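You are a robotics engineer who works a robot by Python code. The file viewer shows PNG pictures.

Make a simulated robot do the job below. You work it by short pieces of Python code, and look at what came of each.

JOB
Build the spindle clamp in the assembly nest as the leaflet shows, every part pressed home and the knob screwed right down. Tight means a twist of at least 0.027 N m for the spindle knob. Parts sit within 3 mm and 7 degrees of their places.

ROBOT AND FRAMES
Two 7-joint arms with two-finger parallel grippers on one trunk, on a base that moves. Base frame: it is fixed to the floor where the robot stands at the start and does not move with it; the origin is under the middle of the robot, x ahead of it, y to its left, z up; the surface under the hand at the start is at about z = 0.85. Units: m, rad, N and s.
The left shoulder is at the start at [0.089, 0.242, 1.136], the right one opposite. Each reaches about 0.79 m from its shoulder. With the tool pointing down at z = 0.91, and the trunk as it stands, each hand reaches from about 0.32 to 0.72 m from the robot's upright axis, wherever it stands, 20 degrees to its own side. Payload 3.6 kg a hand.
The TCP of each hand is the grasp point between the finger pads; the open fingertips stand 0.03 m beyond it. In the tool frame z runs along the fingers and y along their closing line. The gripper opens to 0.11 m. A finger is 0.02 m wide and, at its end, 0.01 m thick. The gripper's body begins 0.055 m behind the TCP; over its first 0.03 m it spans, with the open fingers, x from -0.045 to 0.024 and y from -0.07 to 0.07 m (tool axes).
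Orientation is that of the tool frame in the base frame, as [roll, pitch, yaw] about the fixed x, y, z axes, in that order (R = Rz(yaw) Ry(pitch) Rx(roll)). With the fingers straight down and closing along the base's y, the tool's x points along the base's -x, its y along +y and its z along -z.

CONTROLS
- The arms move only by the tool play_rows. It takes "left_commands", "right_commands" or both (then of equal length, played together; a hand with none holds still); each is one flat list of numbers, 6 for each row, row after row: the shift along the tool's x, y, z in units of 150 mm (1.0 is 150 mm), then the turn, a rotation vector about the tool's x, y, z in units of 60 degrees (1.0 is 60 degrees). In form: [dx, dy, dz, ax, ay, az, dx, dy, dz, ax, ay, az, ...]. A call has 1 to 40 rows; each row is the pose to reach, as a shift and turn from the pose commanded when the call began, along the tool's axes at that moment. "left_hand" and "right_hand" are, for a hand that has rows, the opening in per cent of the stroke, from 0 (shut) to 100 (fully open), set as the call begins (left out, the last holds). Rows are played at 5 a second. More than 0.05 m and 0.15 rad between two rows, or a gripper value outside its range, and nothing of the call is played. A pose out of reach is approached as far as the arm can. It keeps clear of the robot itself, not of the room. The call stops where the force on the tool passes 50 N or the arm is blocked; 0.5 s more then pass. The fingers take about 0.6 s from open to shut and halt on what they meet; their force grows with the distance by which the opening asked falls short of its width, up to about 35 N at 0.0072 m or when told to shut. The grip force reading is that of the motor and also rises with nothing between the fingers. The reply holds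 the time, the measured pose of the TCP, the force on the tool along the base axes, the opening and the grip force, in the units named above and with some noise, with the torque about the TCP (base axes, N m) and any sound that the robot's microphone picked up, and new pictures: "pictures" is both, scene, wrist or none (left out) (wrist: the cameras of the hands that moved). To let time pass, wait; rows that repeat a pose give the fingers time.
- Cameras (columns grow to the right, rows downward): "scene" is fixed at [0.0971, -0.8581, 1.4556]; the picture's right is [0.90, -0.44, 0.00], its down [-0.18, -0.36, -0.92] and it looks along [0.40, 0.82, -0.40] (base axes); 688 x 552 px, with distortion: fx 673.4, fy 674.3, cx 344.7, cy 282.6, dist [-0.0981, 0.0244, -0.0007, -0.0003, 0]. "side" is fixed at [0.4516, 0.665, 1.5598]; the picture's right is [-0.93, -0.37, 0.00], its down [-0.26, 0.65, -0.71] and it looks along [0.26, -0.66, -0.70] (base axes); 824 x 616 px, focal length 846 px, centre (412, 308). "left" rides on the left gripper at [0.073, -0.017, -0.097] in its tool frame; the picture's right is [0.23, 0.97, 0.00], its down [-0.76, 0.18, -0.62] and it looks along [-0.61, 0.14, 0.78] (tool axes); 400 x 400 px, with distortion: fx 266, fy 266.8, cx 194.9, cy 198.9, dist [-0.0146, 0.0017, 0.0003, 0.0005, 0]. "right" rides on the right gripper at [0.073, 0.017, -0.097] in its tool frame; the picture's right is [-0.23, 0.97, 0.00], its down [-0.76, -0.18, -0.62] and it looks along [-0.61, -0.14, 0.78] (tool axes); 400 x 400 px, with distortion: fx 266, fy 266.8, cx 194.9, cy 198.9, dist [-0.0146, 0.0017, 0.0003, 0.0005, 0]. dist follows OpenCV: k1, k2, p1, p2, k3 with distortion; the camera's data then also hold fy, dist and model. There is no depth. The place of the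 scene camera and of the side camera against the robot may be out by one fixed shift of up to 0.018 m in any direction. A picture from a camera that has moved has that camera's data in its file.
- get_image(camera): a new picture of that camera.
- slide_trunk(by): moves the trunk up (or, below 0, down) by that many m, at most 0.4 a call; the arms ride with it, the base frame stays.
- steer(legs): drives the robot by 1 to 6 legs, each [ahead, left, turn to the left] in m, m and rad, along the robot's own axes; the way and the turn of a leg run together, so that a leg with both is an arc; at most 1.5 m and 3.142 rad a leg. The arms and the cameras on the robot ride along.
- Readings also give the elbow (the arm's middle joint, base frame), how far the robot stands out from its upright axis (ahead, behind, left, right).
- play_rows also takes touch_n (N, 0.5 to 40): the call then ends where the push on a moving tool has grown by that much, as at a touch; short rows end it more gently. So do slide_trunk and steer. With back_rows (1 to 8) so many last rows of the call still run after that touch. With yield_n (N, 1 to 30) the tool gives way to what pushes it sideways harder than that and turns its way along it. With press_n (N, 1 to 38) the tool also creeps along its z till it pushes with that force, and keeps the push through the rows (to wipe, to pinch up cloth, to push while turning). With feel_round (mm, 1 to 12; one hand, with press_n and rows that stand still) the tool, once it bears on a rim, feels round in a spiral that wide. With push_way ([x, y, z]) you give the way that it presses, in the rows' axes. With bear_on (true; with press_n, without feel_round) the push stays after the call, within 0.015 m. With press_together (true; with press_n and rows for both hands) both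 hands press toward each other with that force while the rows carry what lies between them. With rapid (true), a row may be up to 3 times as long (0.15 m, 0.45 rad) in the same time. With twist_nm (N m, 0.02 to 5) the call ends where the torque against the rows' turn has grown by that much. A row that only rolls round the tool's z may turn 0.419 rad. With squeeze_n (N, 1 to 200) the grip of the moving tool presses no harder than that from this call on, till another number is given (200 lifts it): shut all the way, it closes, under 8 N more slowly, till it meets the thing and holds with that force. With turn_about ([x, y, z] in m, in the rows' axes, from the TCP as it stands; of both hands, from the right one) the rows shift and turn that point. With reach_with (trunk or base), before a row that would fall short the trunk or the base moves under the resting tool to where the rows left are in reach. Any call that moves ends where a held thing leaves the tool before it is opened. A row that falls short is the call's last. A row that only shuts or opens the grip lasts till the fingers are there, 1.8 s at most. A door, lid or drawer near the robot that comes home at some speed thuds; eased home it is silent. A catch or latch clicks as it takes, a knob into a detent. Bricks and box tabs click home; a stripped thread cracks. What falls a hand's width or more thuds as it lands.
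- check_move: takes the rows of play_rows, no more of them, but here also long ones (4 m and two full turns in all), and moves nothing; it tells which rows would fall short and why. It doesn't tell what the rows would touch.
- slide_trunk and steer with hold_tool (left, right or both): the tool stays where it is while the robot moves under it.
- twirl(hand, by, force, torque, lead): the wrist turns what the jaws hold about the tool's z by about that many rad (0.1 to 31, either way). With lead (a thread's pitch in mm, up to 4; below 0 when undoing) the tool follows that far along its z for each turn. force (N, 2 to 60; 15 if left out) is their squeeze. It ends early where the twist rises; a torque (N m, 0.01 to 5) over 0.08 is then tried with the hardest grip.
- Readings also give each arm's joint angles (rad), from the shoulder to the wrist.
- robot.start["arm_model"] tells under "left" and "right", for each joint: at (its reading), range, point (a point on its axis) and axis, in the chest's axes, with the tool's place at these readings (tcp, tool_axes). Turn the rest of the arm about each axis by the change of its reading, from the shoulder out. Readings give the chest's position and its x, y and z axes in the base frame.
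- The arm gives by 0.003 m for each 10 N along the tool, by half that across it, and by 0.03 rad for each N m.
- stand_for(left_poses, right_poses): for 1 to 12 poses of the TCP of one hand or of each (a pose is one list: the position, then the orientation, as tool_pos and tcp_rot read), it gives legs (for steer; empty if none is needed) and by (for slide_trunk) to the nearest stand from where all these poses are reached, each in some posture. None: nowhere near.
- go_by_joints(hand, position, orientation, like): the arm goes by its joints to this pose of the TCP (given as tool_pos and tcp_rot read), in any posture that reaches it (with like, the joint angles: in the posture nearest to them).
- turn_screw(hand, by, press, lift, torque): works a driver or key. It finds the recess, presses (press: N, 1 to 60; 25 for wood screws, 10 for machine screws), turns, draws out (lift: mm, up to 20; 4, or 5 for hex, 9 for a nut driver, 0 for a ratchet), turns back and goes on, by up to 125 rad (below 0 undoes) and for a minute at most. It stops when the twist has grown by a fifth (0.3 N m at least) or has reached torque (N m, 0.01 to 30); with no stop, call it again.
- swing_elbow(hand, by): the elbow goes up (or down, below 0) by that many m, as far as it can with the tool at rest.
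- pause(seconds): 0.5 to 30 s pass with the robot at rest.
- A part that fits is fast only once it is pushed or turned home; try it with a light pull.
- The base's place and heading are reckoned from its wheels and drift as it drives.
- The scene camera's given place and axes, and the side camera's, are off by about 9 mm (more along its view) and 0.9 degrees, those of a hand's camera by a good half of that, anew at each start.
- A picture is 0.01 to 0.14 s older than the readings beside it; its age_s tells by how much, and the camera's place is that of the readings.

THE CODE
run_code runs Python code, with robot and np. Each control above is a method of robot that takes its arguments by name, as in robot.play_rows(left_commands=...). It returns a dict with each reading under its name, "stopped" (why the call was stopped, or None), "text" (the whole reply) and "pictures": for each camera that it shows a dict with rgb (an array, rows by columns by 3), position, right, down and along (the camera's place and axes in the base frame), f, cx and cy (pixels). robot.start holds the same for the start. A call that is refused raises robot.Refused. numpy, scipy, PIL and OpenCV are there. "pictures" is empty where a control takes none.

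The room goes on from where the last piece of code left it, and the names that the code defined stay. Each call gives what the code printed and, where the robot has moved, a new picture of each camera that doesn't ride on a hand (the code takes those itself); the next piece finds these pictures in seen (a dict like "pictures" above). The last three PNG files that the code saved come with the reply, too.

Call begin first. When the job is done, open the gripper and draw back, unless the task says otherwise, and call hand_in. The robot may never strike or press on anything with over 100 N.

Request:
begin()

```text
The code runs in /workdir/runs/start0.
clock: 0.0
left_tool_pos: [0.4423, 0.3474, 1.1408]
left_tcp_rot: [-3.141, 0.0, -3.14]
left_wrist_force: [-0.9, 0.4, 0.3]
left_torque: [0.0, -0.02, -0.02]
left_grip_width: 0.1098
left_gripper_force: 0.0
left_joint angles: [2.485, 1.098, -1.841, 1.806, 2.861, -2.365, 1.609]
left_elbow: [0.2185, 0.5066, 1.2388]
right_tool_pos: [0.4014, -0.0894, 1.1598]
right_tcp_rot: [-3.141, -0.001, 3.141]
right_wrist_force: [-0.6, 0.2, 0.0]
right_torque: [-0.03, -0.04, -0.02]
right_grip_width: 0.1102
right_gripper_force: 0.1
right_joint angles: [2.419, 0.494, -1.635, 1.852, -1.625, 2.026, -2.454]
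right_elbow: [0.3211, -0.3643, 1.3133]
trunk travel left (down, up): [-0.253, 0.51]
robot x, y, heading: [0.0005, -0.0005, -0.0]
stands out: [0.494, 0.277, 0.577, 0.423]
chest position: [0.0685, 0.0, 1.1393]
chest axes: [[0.9811, 0.0, -0.1935], [0.0, 1.0, -0.0001], [0.1935, 0.0001, 0.9811]]
at 0 s; pictures: scene, side
```

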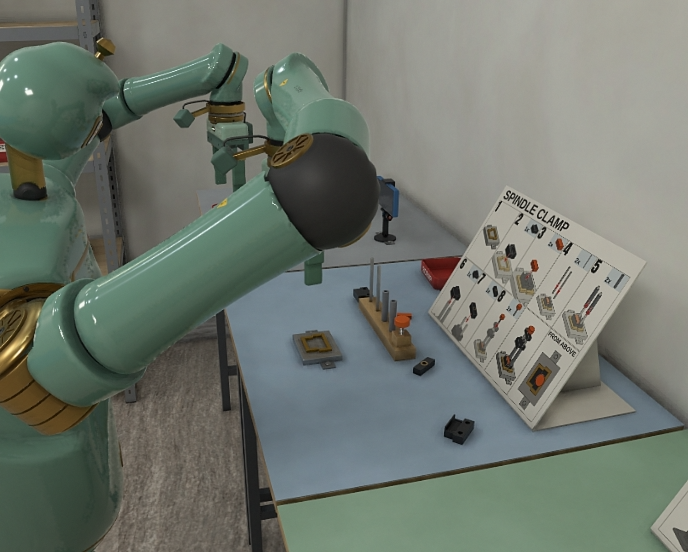

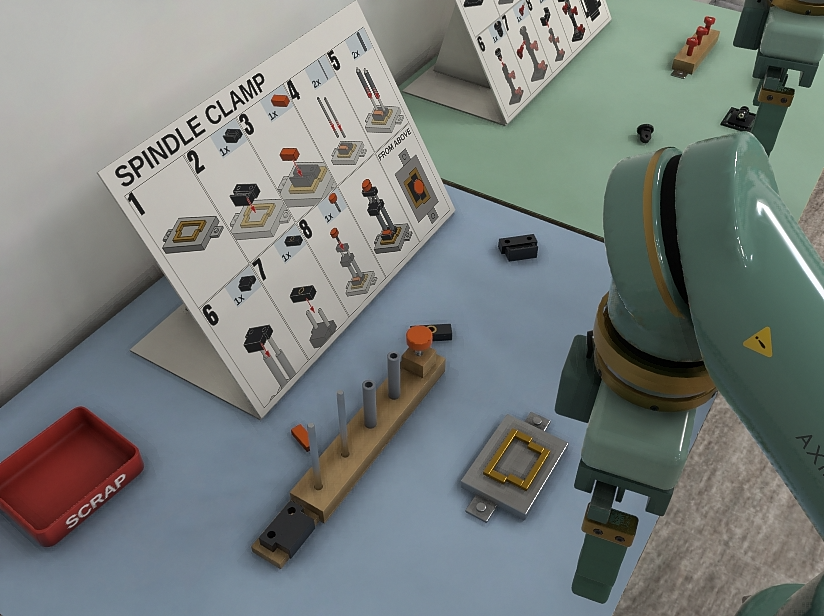

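```python
import numpy as np, cv2, json
from PIL import Image
print(robot.start.keys())
print({k:v for k,v in robot.start.items() if k not in ('pictures','text')})
for c in ['left','right']:
    r=robot.get_image(camera=c)
    p=r['pictures'][c]
    print({k:v for k,v in p.items() if k!='rgb'})
    Image.fromarray(p['rgb']).resize((800,800),Image.LANCZOS).save(f'{c}.png')
p=robot.start['pictures']['side']
print({k:v for k,v in p.items() if k!='rgb'})
Image.fromarray(p['rgb']).crop((90,0,470,420)).resize((1330,1470),Image.LANCZOS).save('leaf.png')
```

```text
dict_keys(['stopped', 'text', 'clock', 'left_tool_pos', 'left_tcp_rot', 'left_wrist_force', 'left_torque', 'left_grip_width', 'left_gripper_force', 'left_joint angles', 'left_elbow', 'right_tool_pos', 'right_tcp_rot', 'right_wrist_force', 'right_torque', 'right_grip_width', 'right_gripper_force', 'right_joint angles', 'right_elbow', 'trunk travel left (down, up)', 'robot x, y, heading', 'stands out', 'chest position', 'chest axes', 'pictures', 'arm_model'])
{'stopped': None, 'clock': 0.0, 'left_tool_pos': [0.4423, 0.3474, 1.1408], 'left_tcp_rot': [-3.141, 0.0, -3.14], 'left_wrist_force': [-0.9, 0.4, 0.3], 'left_torque': [0.0, -0.02, -0.02], 'left_grip_width': 0.1098, 'left_gripper_force': 0.0, 'left_joint angles': [2.485, 1.098, -1.841, 1.806, 2.861, -2.365, 1.609], 'left_elbow': [0.2185, 0.5066, 1.2388], 'right_tool_pos': [0.4014, -0.0894, 1.1598], 'right_tcp_rot': [-3.141, -0.001, 3.141], 'right_wrist_force': [-0.6, 0.2, 0.0], 'right_torque': [-0.03, -0.04, -0.02], 'right_grip_width': 0.1102, 'right_gripper_force': 0.1, 'right_joint angles': [2.419, 0.494, -1.635, 1.852, -1.625, 2.026, -2.454], 'right_elbow': [0.3211, -0.3643, 1.3133], 'trunk travel left (down, up)': [-0.253, 0.51], 'robot x, y, heading': [0.0005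, -0.0005, -0.0], 'stands out': [0.494, 0.277, 0.577, 0.423], 'chest position': [0.0685, 0.0, 1.1393], 'chest axes': [[0.9811, 0.0, -0.1935], [0.0, 1.0, -0.0001], [0.1935, 0.0001, 0.9811]], 'arm_model': {'left': {'at': [2.48587, 1.09834, -1.84202, 1.80624, 2.8599, -2.3644, 1.60902], 'range': [[-1.15192, 2.96706], [-0.40143, 2.56563], [-2.56563, 2.56563], [0.03491, 2.51327], [-2.86234, 2.86234], [-2.86234, 2.86234], [-3.00197, 3.00197]], 'point': [[0.0193, 0.1736, 0.0002], [0.0193, 0.2416, 0.0002], [0.0453, 0.3249, 0.034], [0.1273, 0.5066, 0.1279], [0.2001, 0.4704, 0.1802], [0.3274, 0.3462, 0.2622], [0.3381, 0.3462, 0.2082]], 'axis': [[0.0, -1.0, -0.0001], [-0.7929, -0.0001, 0.6093], [-0.2773, -0.8904, -0.361], [0.6185, 0.1221, -0.7762], [-0.6502, 0.6342, -0.4184], [-0.9459, 0.0319, 0.3229], [-0.1939, 0.0, 0.981]], 'slides': [False, False, False, False, False, False, False], 'tcp': [0.3642, 0.3462, 0.0758], 'tool_axes': [[-0.981, -0.0013, -0.1939], [-0.0013, 1.0, -0.0002], [0.1939, 0.0, -0.981]]}, 'right': {'at': [2.4185, 0.49463, -1.63537, 1.85179, -1.62543, 2.02563, -2.45411], 'range': [[-1.15192, 2.96706], [-0.40143, 2.56563], [-2.56563, 2.56563], [0.03491, 2.51327], [-2.86234, 2.86234], [-2.86234, 2.86234], [-3.00197, 3.00197]], 'point': [[0.0193, -0.1738, 0.0002], [0.0193, -0.2418, 0.0001], [0.0738, -0.2863, 0.0619], [0.2115, -0.3644, 0.2152], [0.2479, -0.2807, 0.2471], [0.2843, -0.0896, 0.2701], [0.2949, -0.0896, 0.2161]], 'axis': [[0.0, -1.0, -0.0001], [0.7501, 0.0001, -0.6613], [0.5821, -0.4748, 0.6601], [-0.7283, 0.0566, 0.6829], [0.186, 0.9755, 0.1175], [-0.4428, 0.6691, -0.5969], [0.1932, 0.0002, -0.9812]], 'slides': [False, False, False, False, False, False, False], 'tcp': [0.321, -0.0896, 0.0837], 'tool_axes': [[-0.9812, -0.0004, -0.1932], [-0.0004, 1.0, 0.0001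], [0.1932, 0.0002, -0.9812]]}}}
{'position': array([0.368 , 0.3294, 1.2382]), 'right': array([-2.291e-01,  9.734e-01, -8.000e-04]), 'down': array([0.761 , 0.1795, 0.6235]), 'along': array([ 0.607 ,  0.1422, -0.7819]), 'f': 266.0, 'cx': 194.9, 'cy': 198.9, 'fy': 266.8, 'dist': array([-0.0146,  0.0017,  0.0003,  0.0005,  0.    ]), 'model': 'radial', 'age_s': 0.026}
{'position': array([ 0.3281, -0.0737,  1.2558]), 'right': array([ 0.2271,  0.9738, -0.001 ]), 'down': array([ 0.762 , -0.177 ,  0.6229]), 'along': array([ 0.6064, -0.1421, -0.7824]), 'f': 266.0, 'cx': 194.9, 'cy': 198.9, 'fy': 266.8, 'dist': array([-0.0146,  0.0017,  0.0003,  0.0005,  0.    ]), 'model': 'radial', 'age_s': 0.039}
{'position': array([0.4516, 0.665 , 1.5598]), 'right': array([-0.9292, -0.3695,  0.    ]), 'down': array([-0.2597,  0.6532, -0.7112]), 'along': array([ 0.2628, -0.6609, -0.703 ]), 'f': 846.2, 'cx': 412.0, 'cy': 308.0, 'age_s': 0.026}
at 0 s; pictures: left.png, right.png, leaf.png
```

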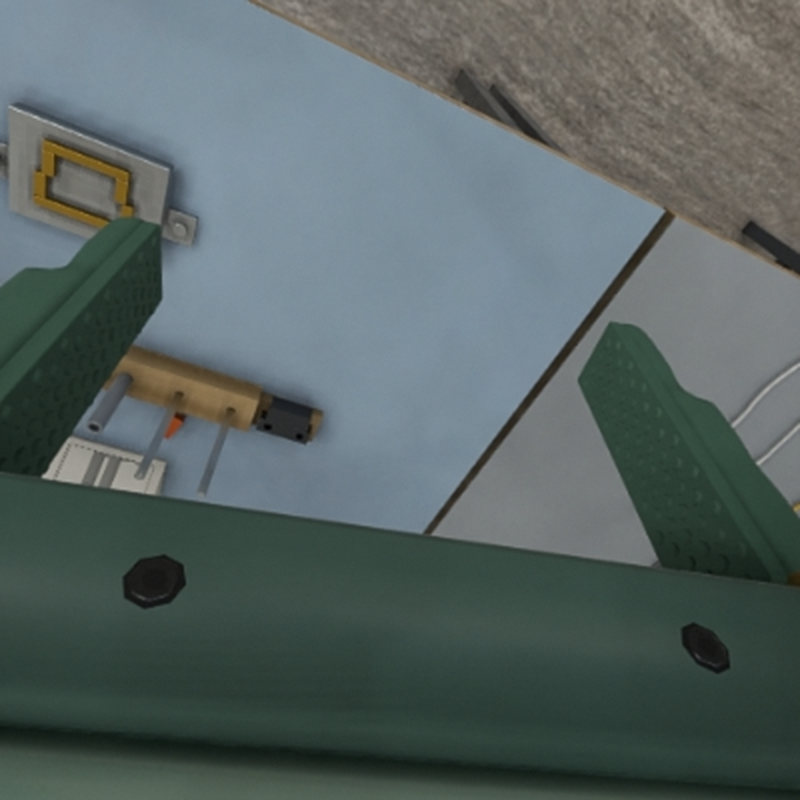

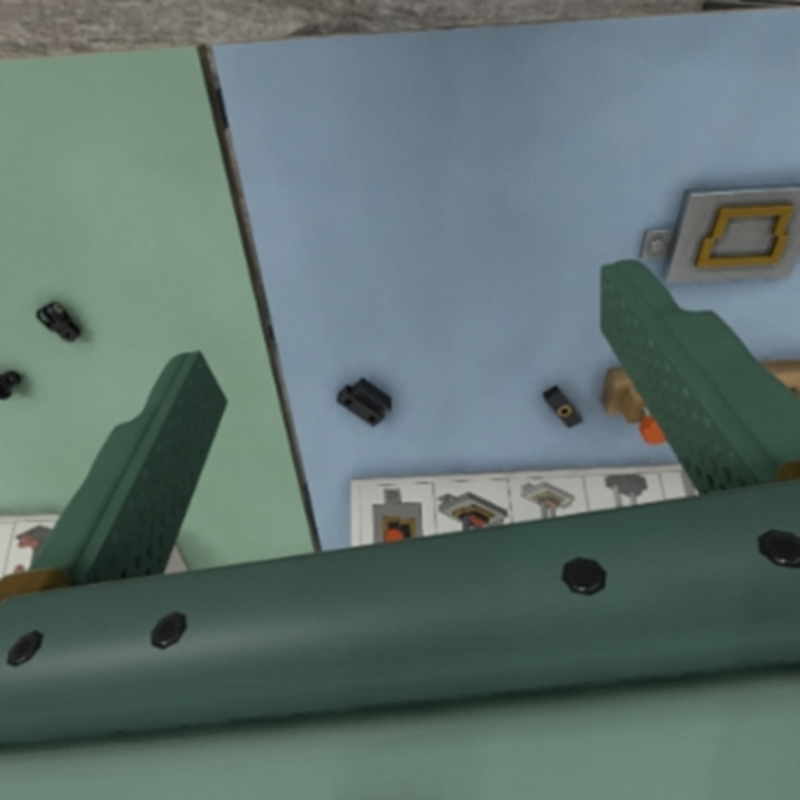

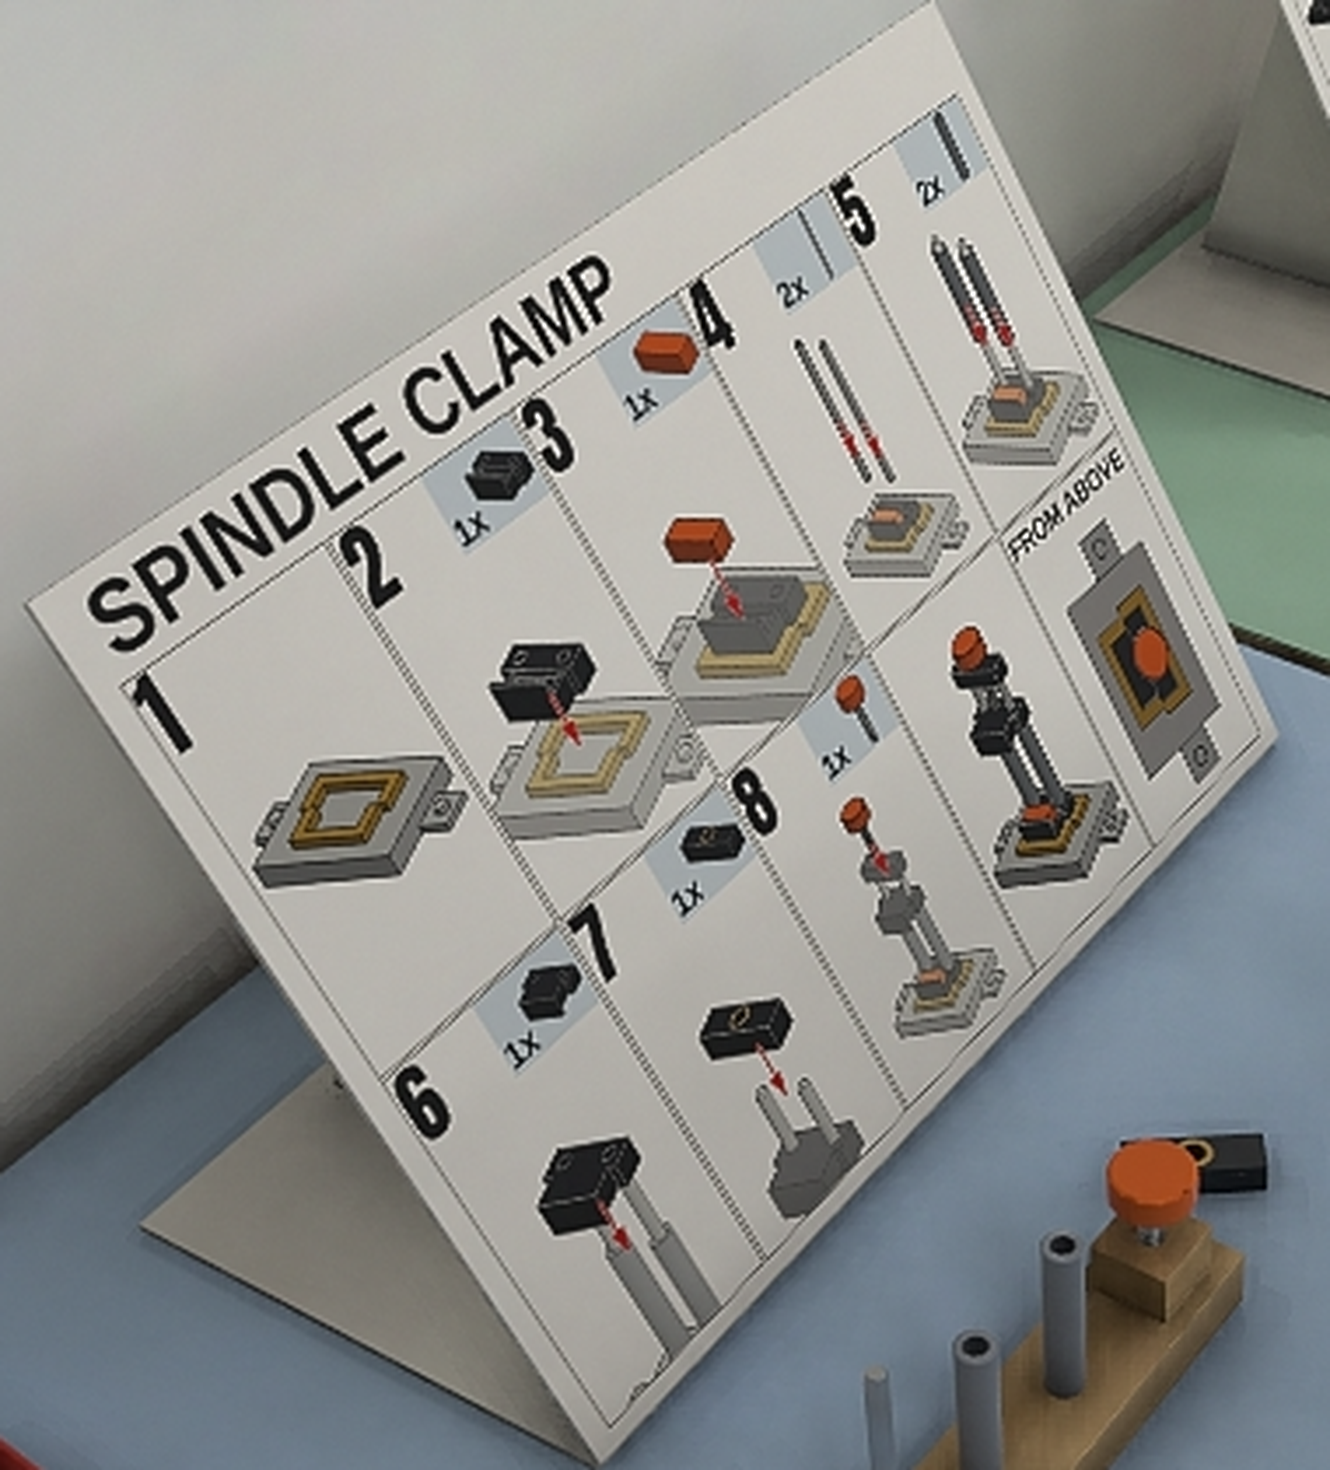

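```python
from scipy.spatial.transform import Rotation as Rot
import time
def Rm(rpy): return Rot.from_euler('xyz',rpy).as_matrix()
def rpy(R): return Rot.from_matrix(R).as_euler('xyz')
def Kd(p):
    K=np.array([[p['f'],0,p['cx']],[0,p.get('fy',p['f']),p['cy']],[0,0,1.]])
    d=np.array(p.get('dist',np.zeros(5)),float)
    return K,d
def camR(p):
    M=np.array([p['right'],p['down'],p['along']],float)
    u,s,vt=np.linalg.svd(M); return u@vt
def ray(p,uv):
    K,d=Kd(p)
    n=cv2.undistortPoints(np.array(uv,float).reshape(1,1,2),K,d).ravel()
    v=camR(p).T@np.array([n[0],n[1],1.]); return np.array(p['position'],float),v/np.linalg.norm(v)
def onz(p,uv,z):
    o,v=ray(p,uv); return o+v*(z-o[2])/v[2]
def proj(p,X):
    K,d=Kd(p); X=np.array(X,float).reshape(-1,3)
    Y=(X-np.array(p['position']))@camR(p).T
    return cv2.projectPoints(Y,np.zeros(3),np.zeros(3),K,d)[0].reshape(-1,2)
def tri(obs):
    A=np.zeros((3,3));b=np.zeros(3)
    for p,uv in obs:
        o,v=ray(p,uv);M=np.eye(3)-np.outer(v,v);A+=M;b+=M@o
    X=np.linalg.solve(A,b)
    return X,[np.round(proj(p,X)[0]-uv,1) for p,uv in obs]
S=robot.start['pictures']['side'];C=robot.start['pictures']['scene']
np.set_printoptions(precision=4,suppress=True,linewidth=160)
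for n,a,b in [('nest',(517,459),(316,342)),('base',(518,245),(459,428)),('bridge',(436,331),(424,364)),('knob',(419,335),(403,318)),('jaw',(288,525),(361,292)),('rod1top',(311,425),(372,259)),('rod2top',(341,393),(378,265)),('sl1',(369,384),(385,291)),('sl2',(393,355),(393,301)),('leafBL',(261,417),(429,313)),('leafBR',(455,211),(531,429)),('leafTL',(98,173),(508,186)),('leafTR',(357,1),(646,262))]:
    print(n,*tri([(S,a),(C,b)]))
print(onz(S,(302,437),0.858))
```

```text
nest [0.5361 0.161  0.8498] [array([1.6, 1.3]), array([ 1. , -0.4])]
base [ 0.6318 -0.1695  0.8397] [array([1.9, 1.9]), array([ 2. , -1.1])]
bridge [0.6799 0.0149 0.8415] [array([-0.1, -0.1]), array([-0.1,  0. ])]
knob [0.6746 0.0836 0.9036] [array([0.1, 0.1]), array([ 0.1, -0. ])]
jaw [0.7125 0.3169 0.8547] [array([2.8, 2.8]), array([ 1.5, -0.8])]
rod1top [0.7075 0.2648 0.9496] [array([1. , 1.1]), array([ 0.5, -0.3])]
rod2top [0.6977 0.2231 0.953 ] [array([0.3, 0.3]), array([ 0.2, -0.1])]
sl1 [0.6901 0.1772 0.9174] [array([1.1, 1.2]), array([ 0.7, -0.4])]
sl2 [0.6828 0.1324 0.9166] [array([1.4, 1.4]), array([ 0.9, -0.5])]
leafBL [0.8105 0.1996 0.8341] [array([1.2, 1.3]), array([ 0.7, -0.5])]
leafBR [ 0.7358 -0.215   0.8329] [array([1.3, 1.5]), array([ 1.5, -1. ])]
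leafTL [0.9625 0.1706 1.0956] [array([0.1, 0.1]), array([ 0. , -0.1])]
leafTR [ 0.8863 -0.2453  1.096 ] [array([0.1, 0.3]), array([ 0.2, -0.2])]
[0.7491 0.2211 0.858 ]
at 0 s; pictures: none, as the robot has not moved
```

```python
ST={'r':robot.start}
def upd(r): ST['r']=r; return r
def pose(h,r=None):
    r=r or ST['r']; return np.array(r[h+'_tool_pos'],float),Rm(r[h+'_tcp_rot'])
def Rdown(yaw=0,pitch=0,roll=0):
    # yaw about base z (deg); pitch: fingers lean toward the yawed +x (deg); roll: lean toward yawed +y
    return Rot.from_euler('z',yaw,degrees=True).as_matrix()@Rot.from_euler('y',-pitch,degrees=True).as_matrix()@Rot.from_euler('x',roll,degrees=True).as_matrix()@np.diag([-1.,1,-1])
def rows_to(p0,R0,wps,step=0.03,astep=0.12,hold=0):
    rows=[];pa,Ra=p0,R0
    for pb,Rb in wps:
        pb=np.array(pb,float); Rb=Ra if Rb is None else Rb
        rv=Rot.from_matrix(Ra.T@Rb).as_rotvec()
        n=max(1,int(np.ceil(max(np.linalg.norm(pb-pa)/step,np.linalg.norm(rv)/astep)-1e-9)))
        for i in range(1,n+1):
            t=i/n;p=pa+(pb-pa)*t;R=Ra@Rot.from_rotvec(rv*t).as_matrix()
            rows.append(np.r_[R0.T@(p-p0)/0.15,Rot.from_matrix(R0.T@R).as_rotvec()/(np.pi/3)])
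        pa,Ra=pb,Rb
    for i in range(hold): rows.append(rows[-1])
    return rows
def flat(rows): return [float(x) for r in rows for x in r]
def brief(h,r=None):
    r=r or ST['r'];p,R=pose(h,r)
    yaw=np.degrees(np.arctan2(-R[0,1],R[1,1]))
    print(h,'t',r['clock'],'pos',p,'yaw %.2f'%yaw,'zax',R[:,2],'F',r[h+'_wrist_force'],'T',r[h+'_torque'],'w',r[h+'_grip_width'],'gf',r[h+'_gripper_force'],'stop',r['stopped'])
def check(h,wps):
    p0,R0=pose(h)
    r=robot.check_move(**{h+'_commands':flat(rows_to(p0,R0,wps,step=0.1,astep=0.4))})
    return r['text']
print(check('right',[((0.62,-0.1,1.05),Rdown(-10,35))]))
print(check('left',[((0.68,0.12,1.05),Rdown(-10,35))]))
print(check('left',[((0.75,0.22,0.87),Rdown(0))]))
print(check('right',[((0.63,-0.17,0.87),Rdown(0))]))
for uv in [(221,285),(275,502)]: print(onz(C,uv,0.84))
print(robot.start['text'])
```

```text
every row is in reach
every row is in reach
left hand would fall short: row 5 (row 5: the arm is stretched; short by 0.081 m and 0.0 rad; the last pose is in reach with the trunk moved by -0.15 m; with reach_with the robot looks for a place from which the rows are in reach)
every row is in reach
[0.4547 0.5161 0.84  ]
[ 0.3154 -0.2007  0.84  ]
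clock: 0.0
left_tool_pos: [0.4423, 0.3474, 1.1408]
left_tcp_rot: [-3.141, 0.0, -3.14]
left_wrist_force: [-0.9, 0.4, 0.3]
left_torque: [0.0, -0.02, -0.02]
left_grip_width: 0.1098
left_gripper_force: 0.0
left_joint angles: [2.485, 1.098, -1.841, 1.806, 2.861, -2.365, 1.609]
left_elbow: [0.2185, 0.5066, 1.2388]
right_tool_pos: [0.4014, -0.0894, 1.1598]
right_tcp_rot: [-3.141, -0.001, 3.141]
right_wrist_force: [-0.6, 0.2, 0.0]
right_torque: [-0.03, -0.04, -0.02]
right_grip_width: 0.1102
right_gripper_force: 0.1
right_joint angles: [2.419, 0.494, -1.635, 1.852, -1.625, 2.026, -2.454]
right_elbow: [0.3211, -0.3643, 1.3133]
trunk travel left (down, up): [-0.253, 0.51]
robot x, y, heading: [0.0005, -0.0005, -0.0]
stands out: [0.494, 0.277, 0.577, 0.423]
chest position: [0.0685, 0.0, 1.1393]
chest axes: [[0.9811, 0.0, -0.1935], [0.0, 1.0, -0.0001], [0.1935, 0.0001, 0.9811]]
at 0 s; pictures: scene, side
```

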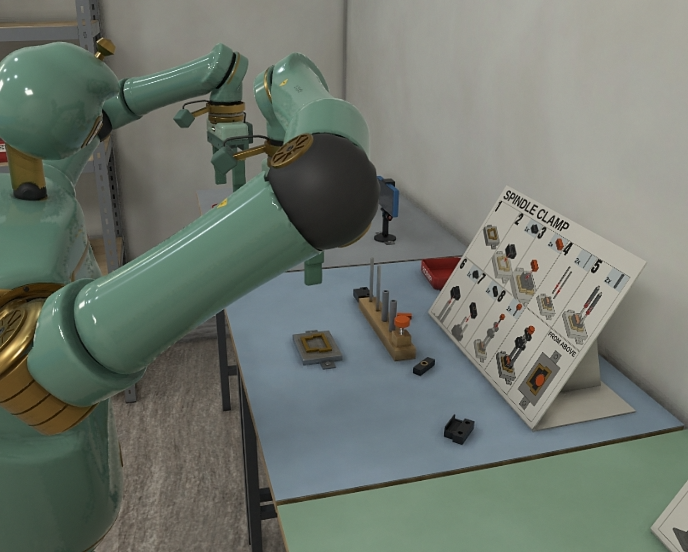

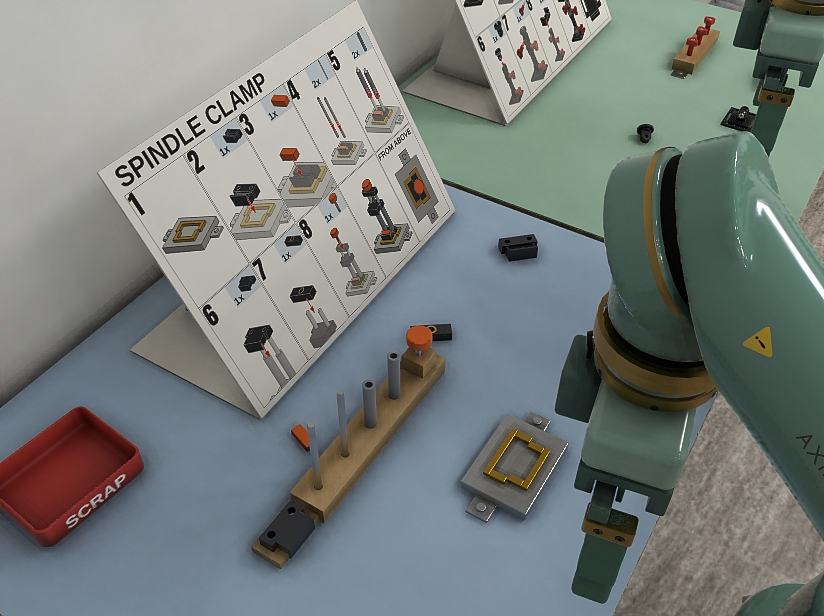

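```python
CMD={}
def cur(h):
    p,R=pose(h)
    if h in CMD and CMD[h] is not None: return CMD[h]
    return p,R
def move(h,wps,step=0.03,astep=0.12,hold=0,grip=None,fresh=True,q=False,**kw):
    if isinstance(wps,tuple): wps=[wps]
    p0,R0=pose(h) if fresh else cur(h)
    rows=rows_to(p0,R0,wps,step,astep,hold)
    assert len(rows)<=40,len(rows)
    a={h+'_commands':flat(rows)}
    if grip is not None: a[h+'_hand']=grip
    r=upd(robot.play_rows(**a,**kw))
    Rl=R0
    for w in wps:
        if w[1] is not None: Rl=w[1]
    CMD[h]=None if (r['stopped'] or any(k in kw for k in('press_n','yield_n'))) else (np.array(wps[-1][0],float),Rl)
    if not q: brief(h)
    return r
PICS={}
def snap(c,name=None,scale=2.5,rot=True,save=True):
    r=robot.get_image(camera=c); p=r['pictures'][c]
    if c in('left','right'):
        p['tool']=pose(c,r) if (c+'_tool_pos') in r else pose(c)
    if name:
        PICS[name]=p
        if save:
            im=Image.fromarray(p['rgb'])
            if c in('left','right') and rot: im=im.rotate(180)
            im.resize((int(im.width*scale),int(im.height*scale)),Image.LANCZOS).save(name+'.png')
    return p
r=move('right',((0.68,-0.08,1.07),Rdown(-5,35)))
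print(r['text'])
p=snap('right','lf1')
print(robot.get_image(camera='right').keys())
```

```text
right t 2.5 pos [ 0.6792 -0.0786  1.0693] yaw -4.93 zax [ 0.5709 -0.0475 -0.8196] F [-0.3, 0.2, -0.6] T [0.02, -0.01, 0.0] w 0.1102 gf 0.0 stop None
clock: 2.5
left_tool_pos: [0.4424, 0.3474, 1.1406]
left_tcp_rot: [-3.141, 0.0, -3.14]
left_wrist_force: [-0.1, 0.4, -0.6]
left_torque: [0.03, 0.01, -0.02]
left_grip_width: 0.1098
left_gripper_force: 0.0
left_joint angles: [2.485, 1.098, -1.843, 1.806, 2.861, -2.365, 1.609]
left_elbow: [0.2185, 0.5066, 1.2388]
right_tool_pos: [0.6792, -0.0786, 1.0693]
right_tcp_rot: [3.139, 0.61, 3.054]
right_wrist_force: [-0.3, 0.2, -0.6]
right_torque: [0.02, -0.01, 0.0]
right_grip_width: 0.1102
right_gripper_force: 0.0
right_joint angles: [2.119, 0.243, -1.854, 1.26, -2.15, 1.44, -2.393]
right_elbow: [0.3788, -0.289, 1.2379]
right joints allow a turn about the tool's z of: [5.76, -0.698]
trunk travel left (down, up): [-0.253, 0.51]
robot x, y, heading: [0.0005, -0.0005, -0.0]
stands out: [0.71, 0.277, 0.577, 0.363]
chest position: [0.0685, 0.0001, 1.1393]
chest axes: [[0.9811, -0.0001, -0.1935], [0.0001, 1.0, -0.0002], [0.1935, 0.0001, 0.9811]]
dict_keys(['stopped', 'text', 'taken', 'pictures'])
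at 2 s; pictures: scene, side, lf1.png
```

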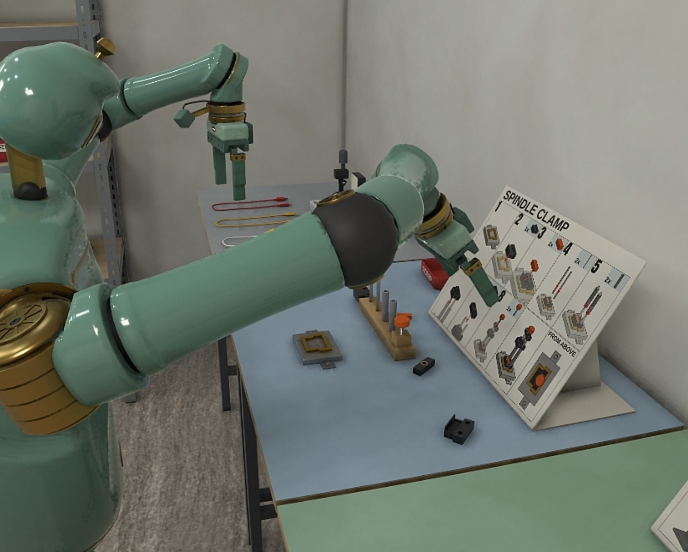

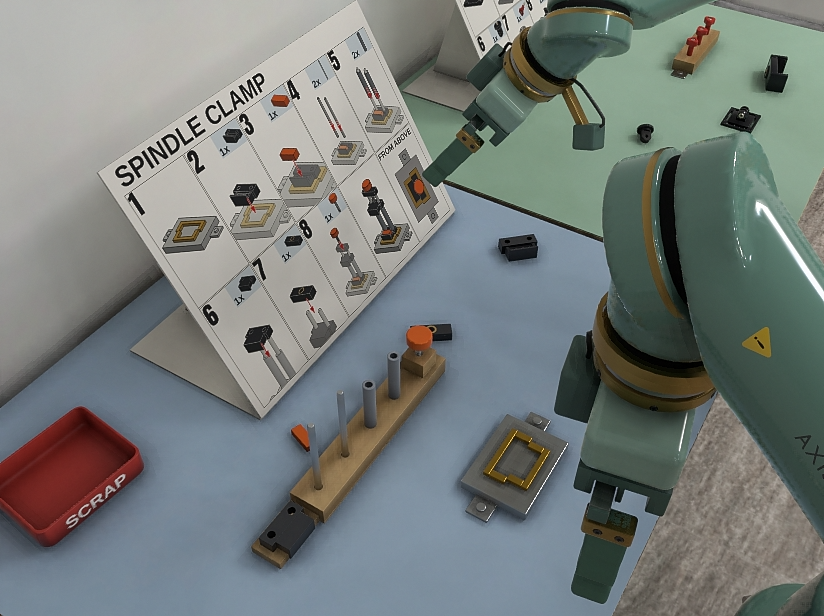

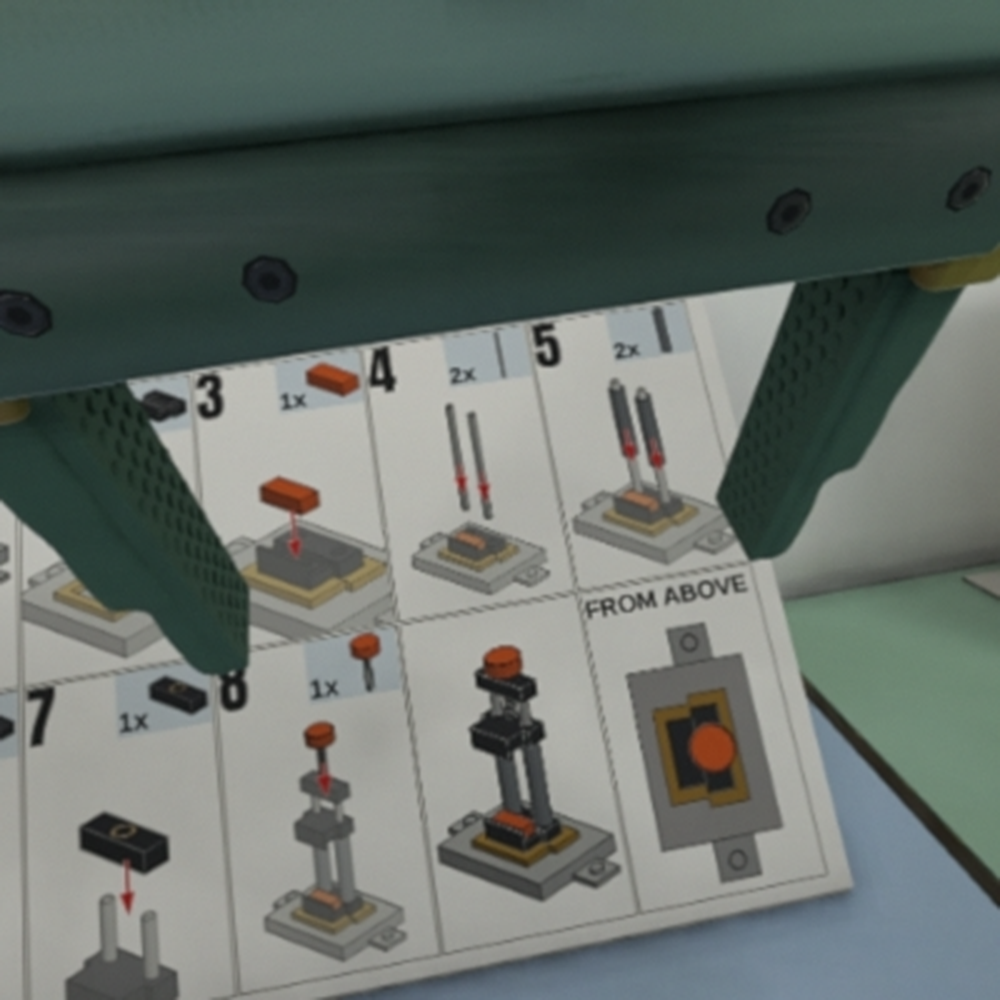

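```python
TL=np.array([0.9625,0.1706,1.0956]);TR=np.array([0.8863,-0.2453,1.096]);BL=np.array([0.8105,0.1996,0.8341])
U=(TR-TL);V=(BL-TL);N=np.cross(V,U);N/=np.linalg.norm(N);print(N)
def avg(c,n=4):
    ps=[snap(c) for i in range(n)]
    p=ps[-1];p['rgb']=np.mean([q['rgb'].astype(float) for q in ps],0).round().astype(np.uint8);return p
def rect(p,u0,u1,v0,v1,ppm=4000):
    W=int((u1-u0)*np.linalg.norm(U)*ppm);H=int((v1-v0)*np.linalg.norm(V)*ppm)
    uu,vv=np.meshgrid(np.linspace(u0,u1,W),np.linspace(v0,v1,H))
    X=TL+uu[...,None]*U+vv[...,None]*V
    m=fproj(p,X.reshape(-1,3)).reshape(H,W,2).astype(np.float32)
    return cv2.remap(p['rgb'],m[...,0],m[...,1],cv2.INTER_CUBIC)
def fproj(p,X):
    K,d=Kd(p);Y=(X-np.array(p['position']))@camR(p).T
    x=Y[:,0]/Y[:,2];y=Y[:,1]/Y[:,2];r2=x*x+y*y;k=1+d[0]*r2+d[1]*r2*r2
    xd=x*k+2*d[2]*x*y+d[3]*(r2+2*x*x);yd=y*k+d[2]*(r2+2*y*y)+2*d[3]*x*y
    return np.c_[K[0,0]*xd+K[0,2],K[1,1]*yd+K[1,2]]
def sharp(im,s=3,a=0.8):
    return np.clip(im.astype(float)*(1+a)-a*cv2.GaussianBlur(im.astype(float),(0,0),s),0,255).astype(np.uint8)
def viewpose(T,R,d,h='right',ang=22):
    s=1 if h=='right' else -1
    v=R@np.array([-np.sin(np.radians(ang)),-0.08*s,np.cos(np.radians(ang))])
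    cam=T-v*d
    return cam-R@np.array([0.073,0.017*s,-0.097])
R=Rdown(-8,38)
out=[]
for nm,(u,v) in {'A':(0.4,0.42),'B':(0.8,0.78)}.items():
    T=TL+u*U+v*V;P=viewpose(T,R,0.215)
    print(nm,P,(P+R[:,2]*0.03-TL)@N,check('right',[(P,R)]))
```

```text
[-0.8464  0.1556  0.5093]
A [0.7999 0.0262 1.0619] 0.07008160004906419 right hand would fall short: row 2 (row 2: the arm is stretched; short by 0.067 m and 0.035 rad; no clear posture reaches the last pose from here; it does with the base 0.071 m ahead and 0.071 to the left and the trunk moved by -0.15; with reach_with the robot looks for a place from which the rows are in reach)
B [ 0.7147 -0.1297  0.968 ] 0.07008160004906398 every row is in reach
at 2 s; pictures: scene, side
```

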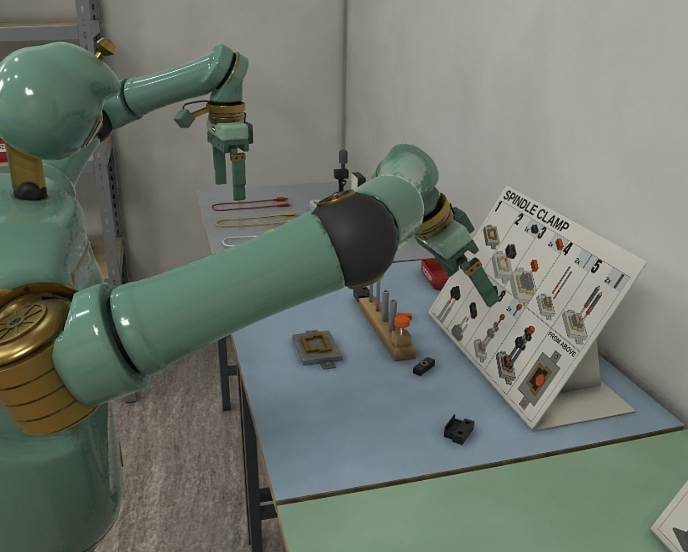

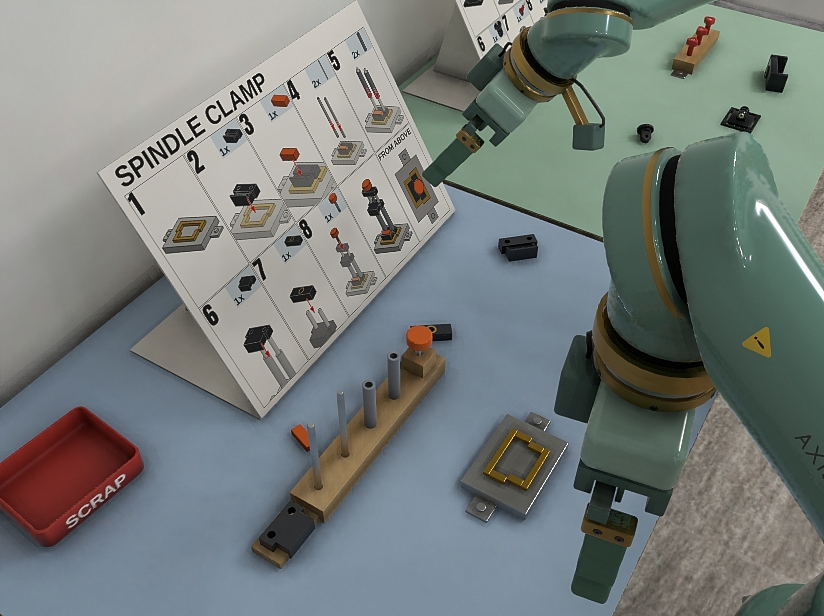

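```python
T=TL+0.78*U+0.74*V;P=viewpose(T,R,0.205)
move('right',(P,R))
p=avg('right');PICS['B']=p
Image.fromarray(sharp(rect(p,0.38,1.02,0.5,1.02,5000),4,0.8)).save('B.png')
p=avg('side',6);PICS['side0']=p
Image.fromarray(sharp(rect(p,0,0.62,0.1,1.02,4500),4,0.5)).save('sideflat.png')
```

```text
right t 4.4 pos [ 0.7334 -0.1251  0.9741] yaw -7.92 zax [ 0.6094 -0.0864 -0.7881] F [0.2, -0.4, 0.0] T [0.02, 0.0, 0.02] w 0.1102 gf 0.0 stop None
at 4 s; pictures: scene, side, B.png, sideflat.png
```

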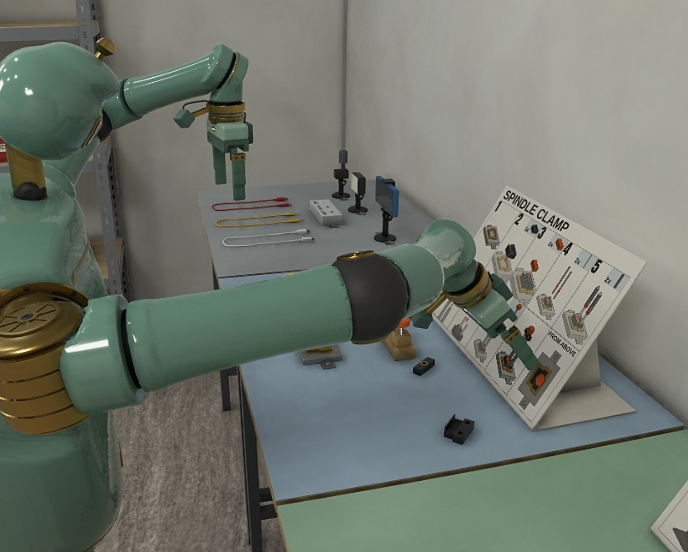

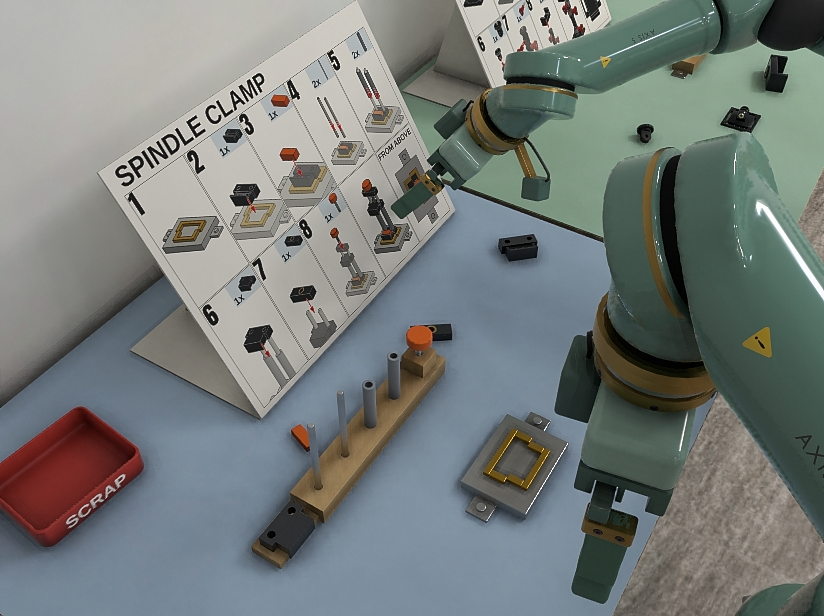

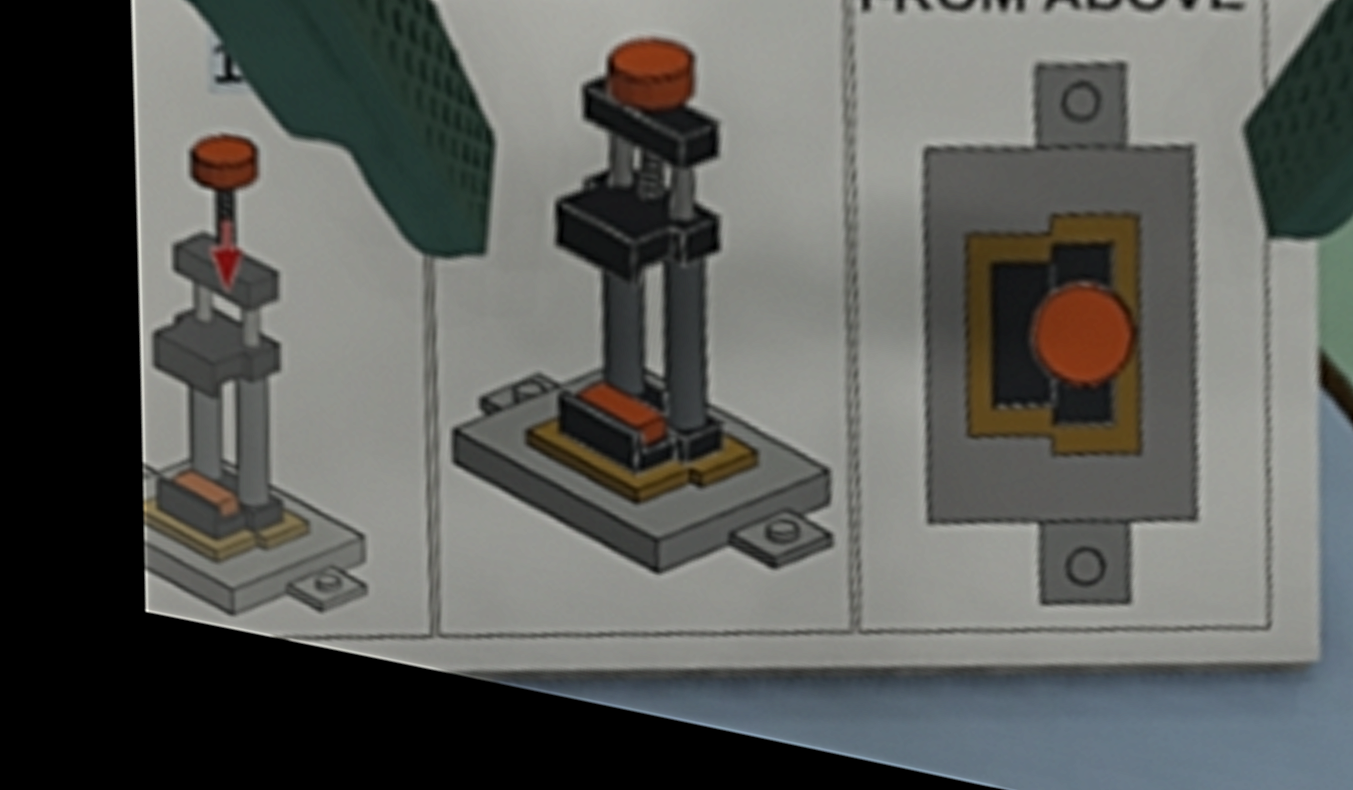

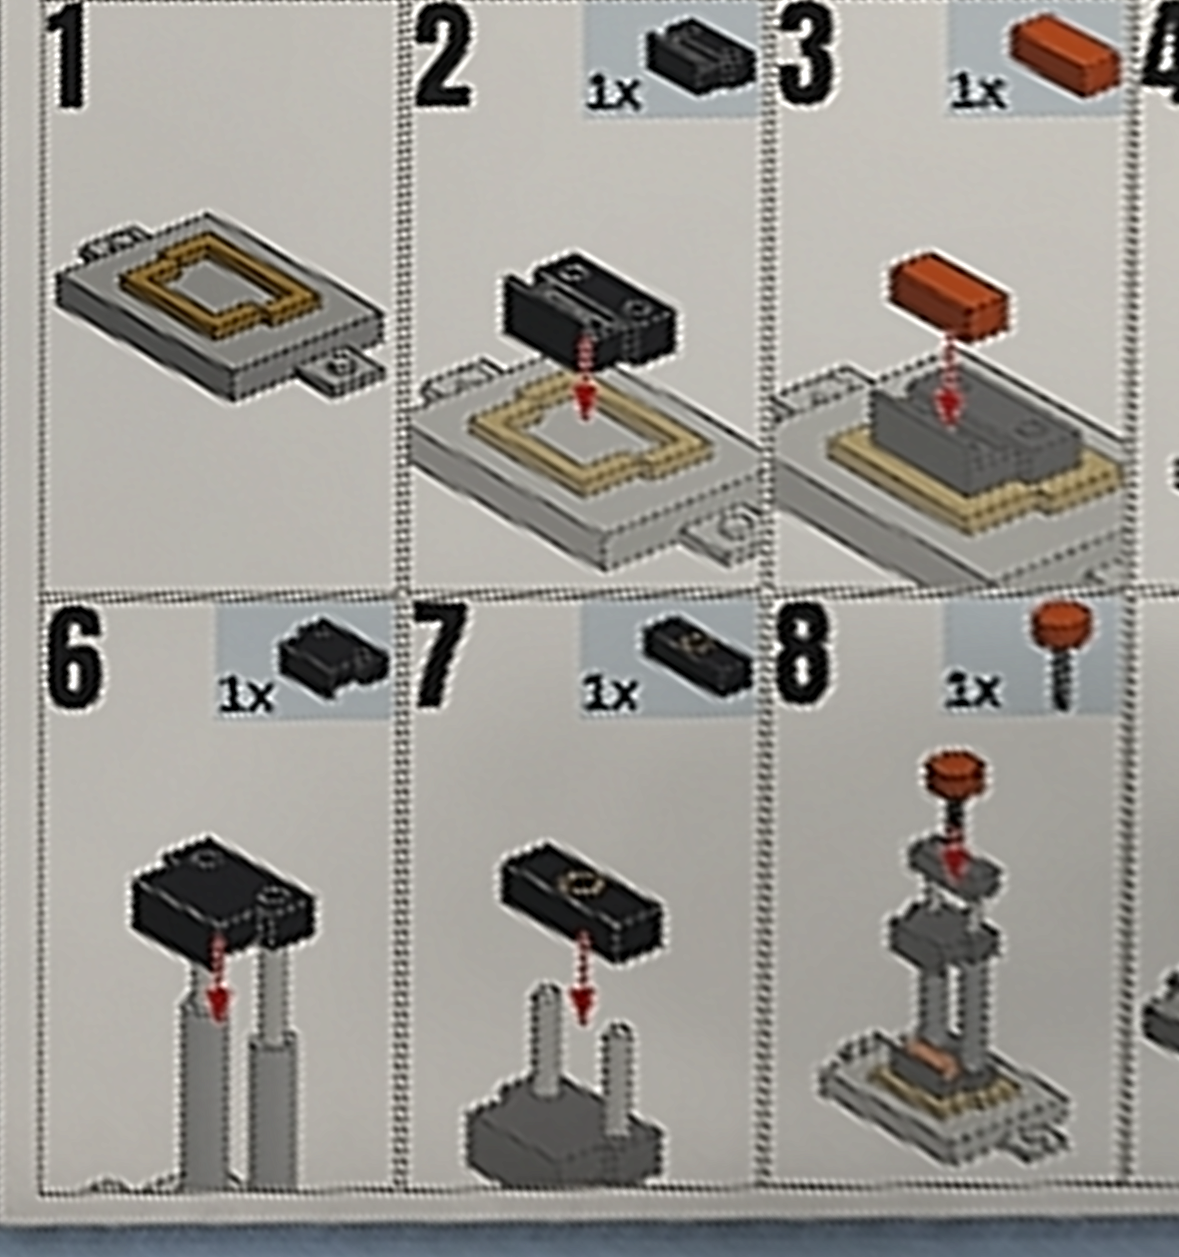

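```python
move('right',[((0.66,-0.13,1.08),Rdown(-8,30)),((0.42,-0.17,1.12),Rdown(0,0))])
print(check('right',[((0.30,-0.2,1.08),Rdown(0,-25))]))
```

```text
right t 7.7 pos [ 0.4171 -0.1687  1.1189] yaw 0.09 zax [ 0.005  -0.0016 -1.    ] F [0.1, -0.4, -0.6] T [-0.03, 0.02, -0.02] w 0.1102 gf 0.1 stop None
every row is in reach
at 8 s; pictures: scene, side
```

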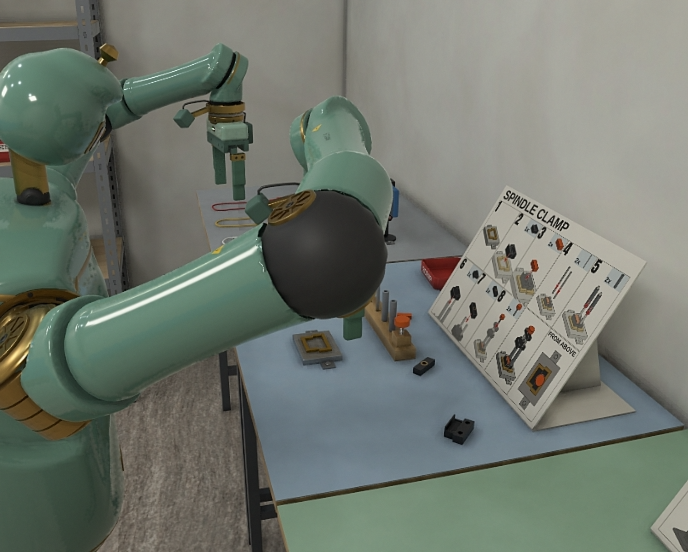

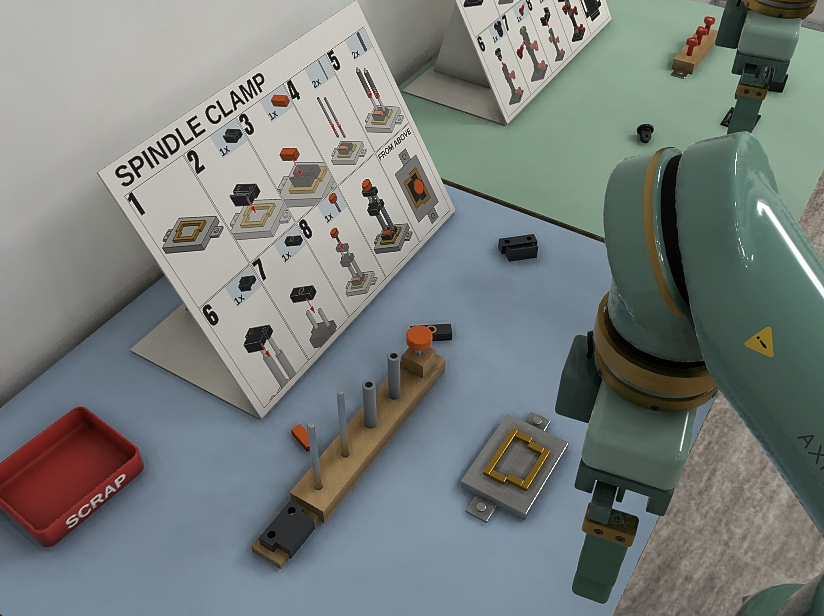

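```python
move('right',[((0.30,-0.2,1.08),Rdown(0,-25))],hold=1)
p=snap('right','floor')
print(ST['r']['text'])
```

```text
right t 9.4 pos [ 0.3003 -0.2016  1.0822] yaw -0.13 zax [-0.4232  0.0023 -0.906 ] F [-0.3, -0.7, -0.6] T [0.0, 0.02, -0.02] w 0.1102 gf 0.0 stop None
clock: 9.4
left_tool_pos: [0.4424, 0.3474, 1.1406]
left_tcp_rot: [-3.141, 0.0, -3.14]
left_wrist_force: [-0.2, 0.2, 0.5]
left_torque: [0.0, 0.0, -0.01]
left_grip_width: 0.1098
left_gripper_force: 0.1
left_joint angles: [2.536, 1.091, -1.878, 1.801, 2.88, -2.365, 1.604]
left_elbow: [0.2192, 0.5032, 1.24]
right_tool_pos: [0.3003, -0.2016, 1.0822]
right_tcp_rot: [3.14, -0.437, 3.14]
right_wrist_force: [-0.3, -0.7, -0.6]
right_torque: [0.0, 0.02, -0.02]
right_grip_width: 0.1102
right_gripper_force: 0.0
right_joint angles: [2.34, 0.913, -1.752, 2.231, -1.424, 2.093, -2.536]
right_elbow: [0.2727, -0.4715, 1.2401]
right joints allow a turn about the tool's z of: [5.76, -0.349]
trunk travel left (down, up): [-0.246, 0.517]
robot x, y, heading: [0.0005, -0.0005, -0.0]
stands out: [0.494, 0.277, 0.577, 0.537]
chest position: [0.0721, 0.0002, 1.1338]
chest axes: [[0.9797, 0.0, -0.2003], [0.0, 1.0, -0.0001], [0.2003, 0.0001, 0.9797]]
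at 9 s; pictures: scene, side, floor.png
```

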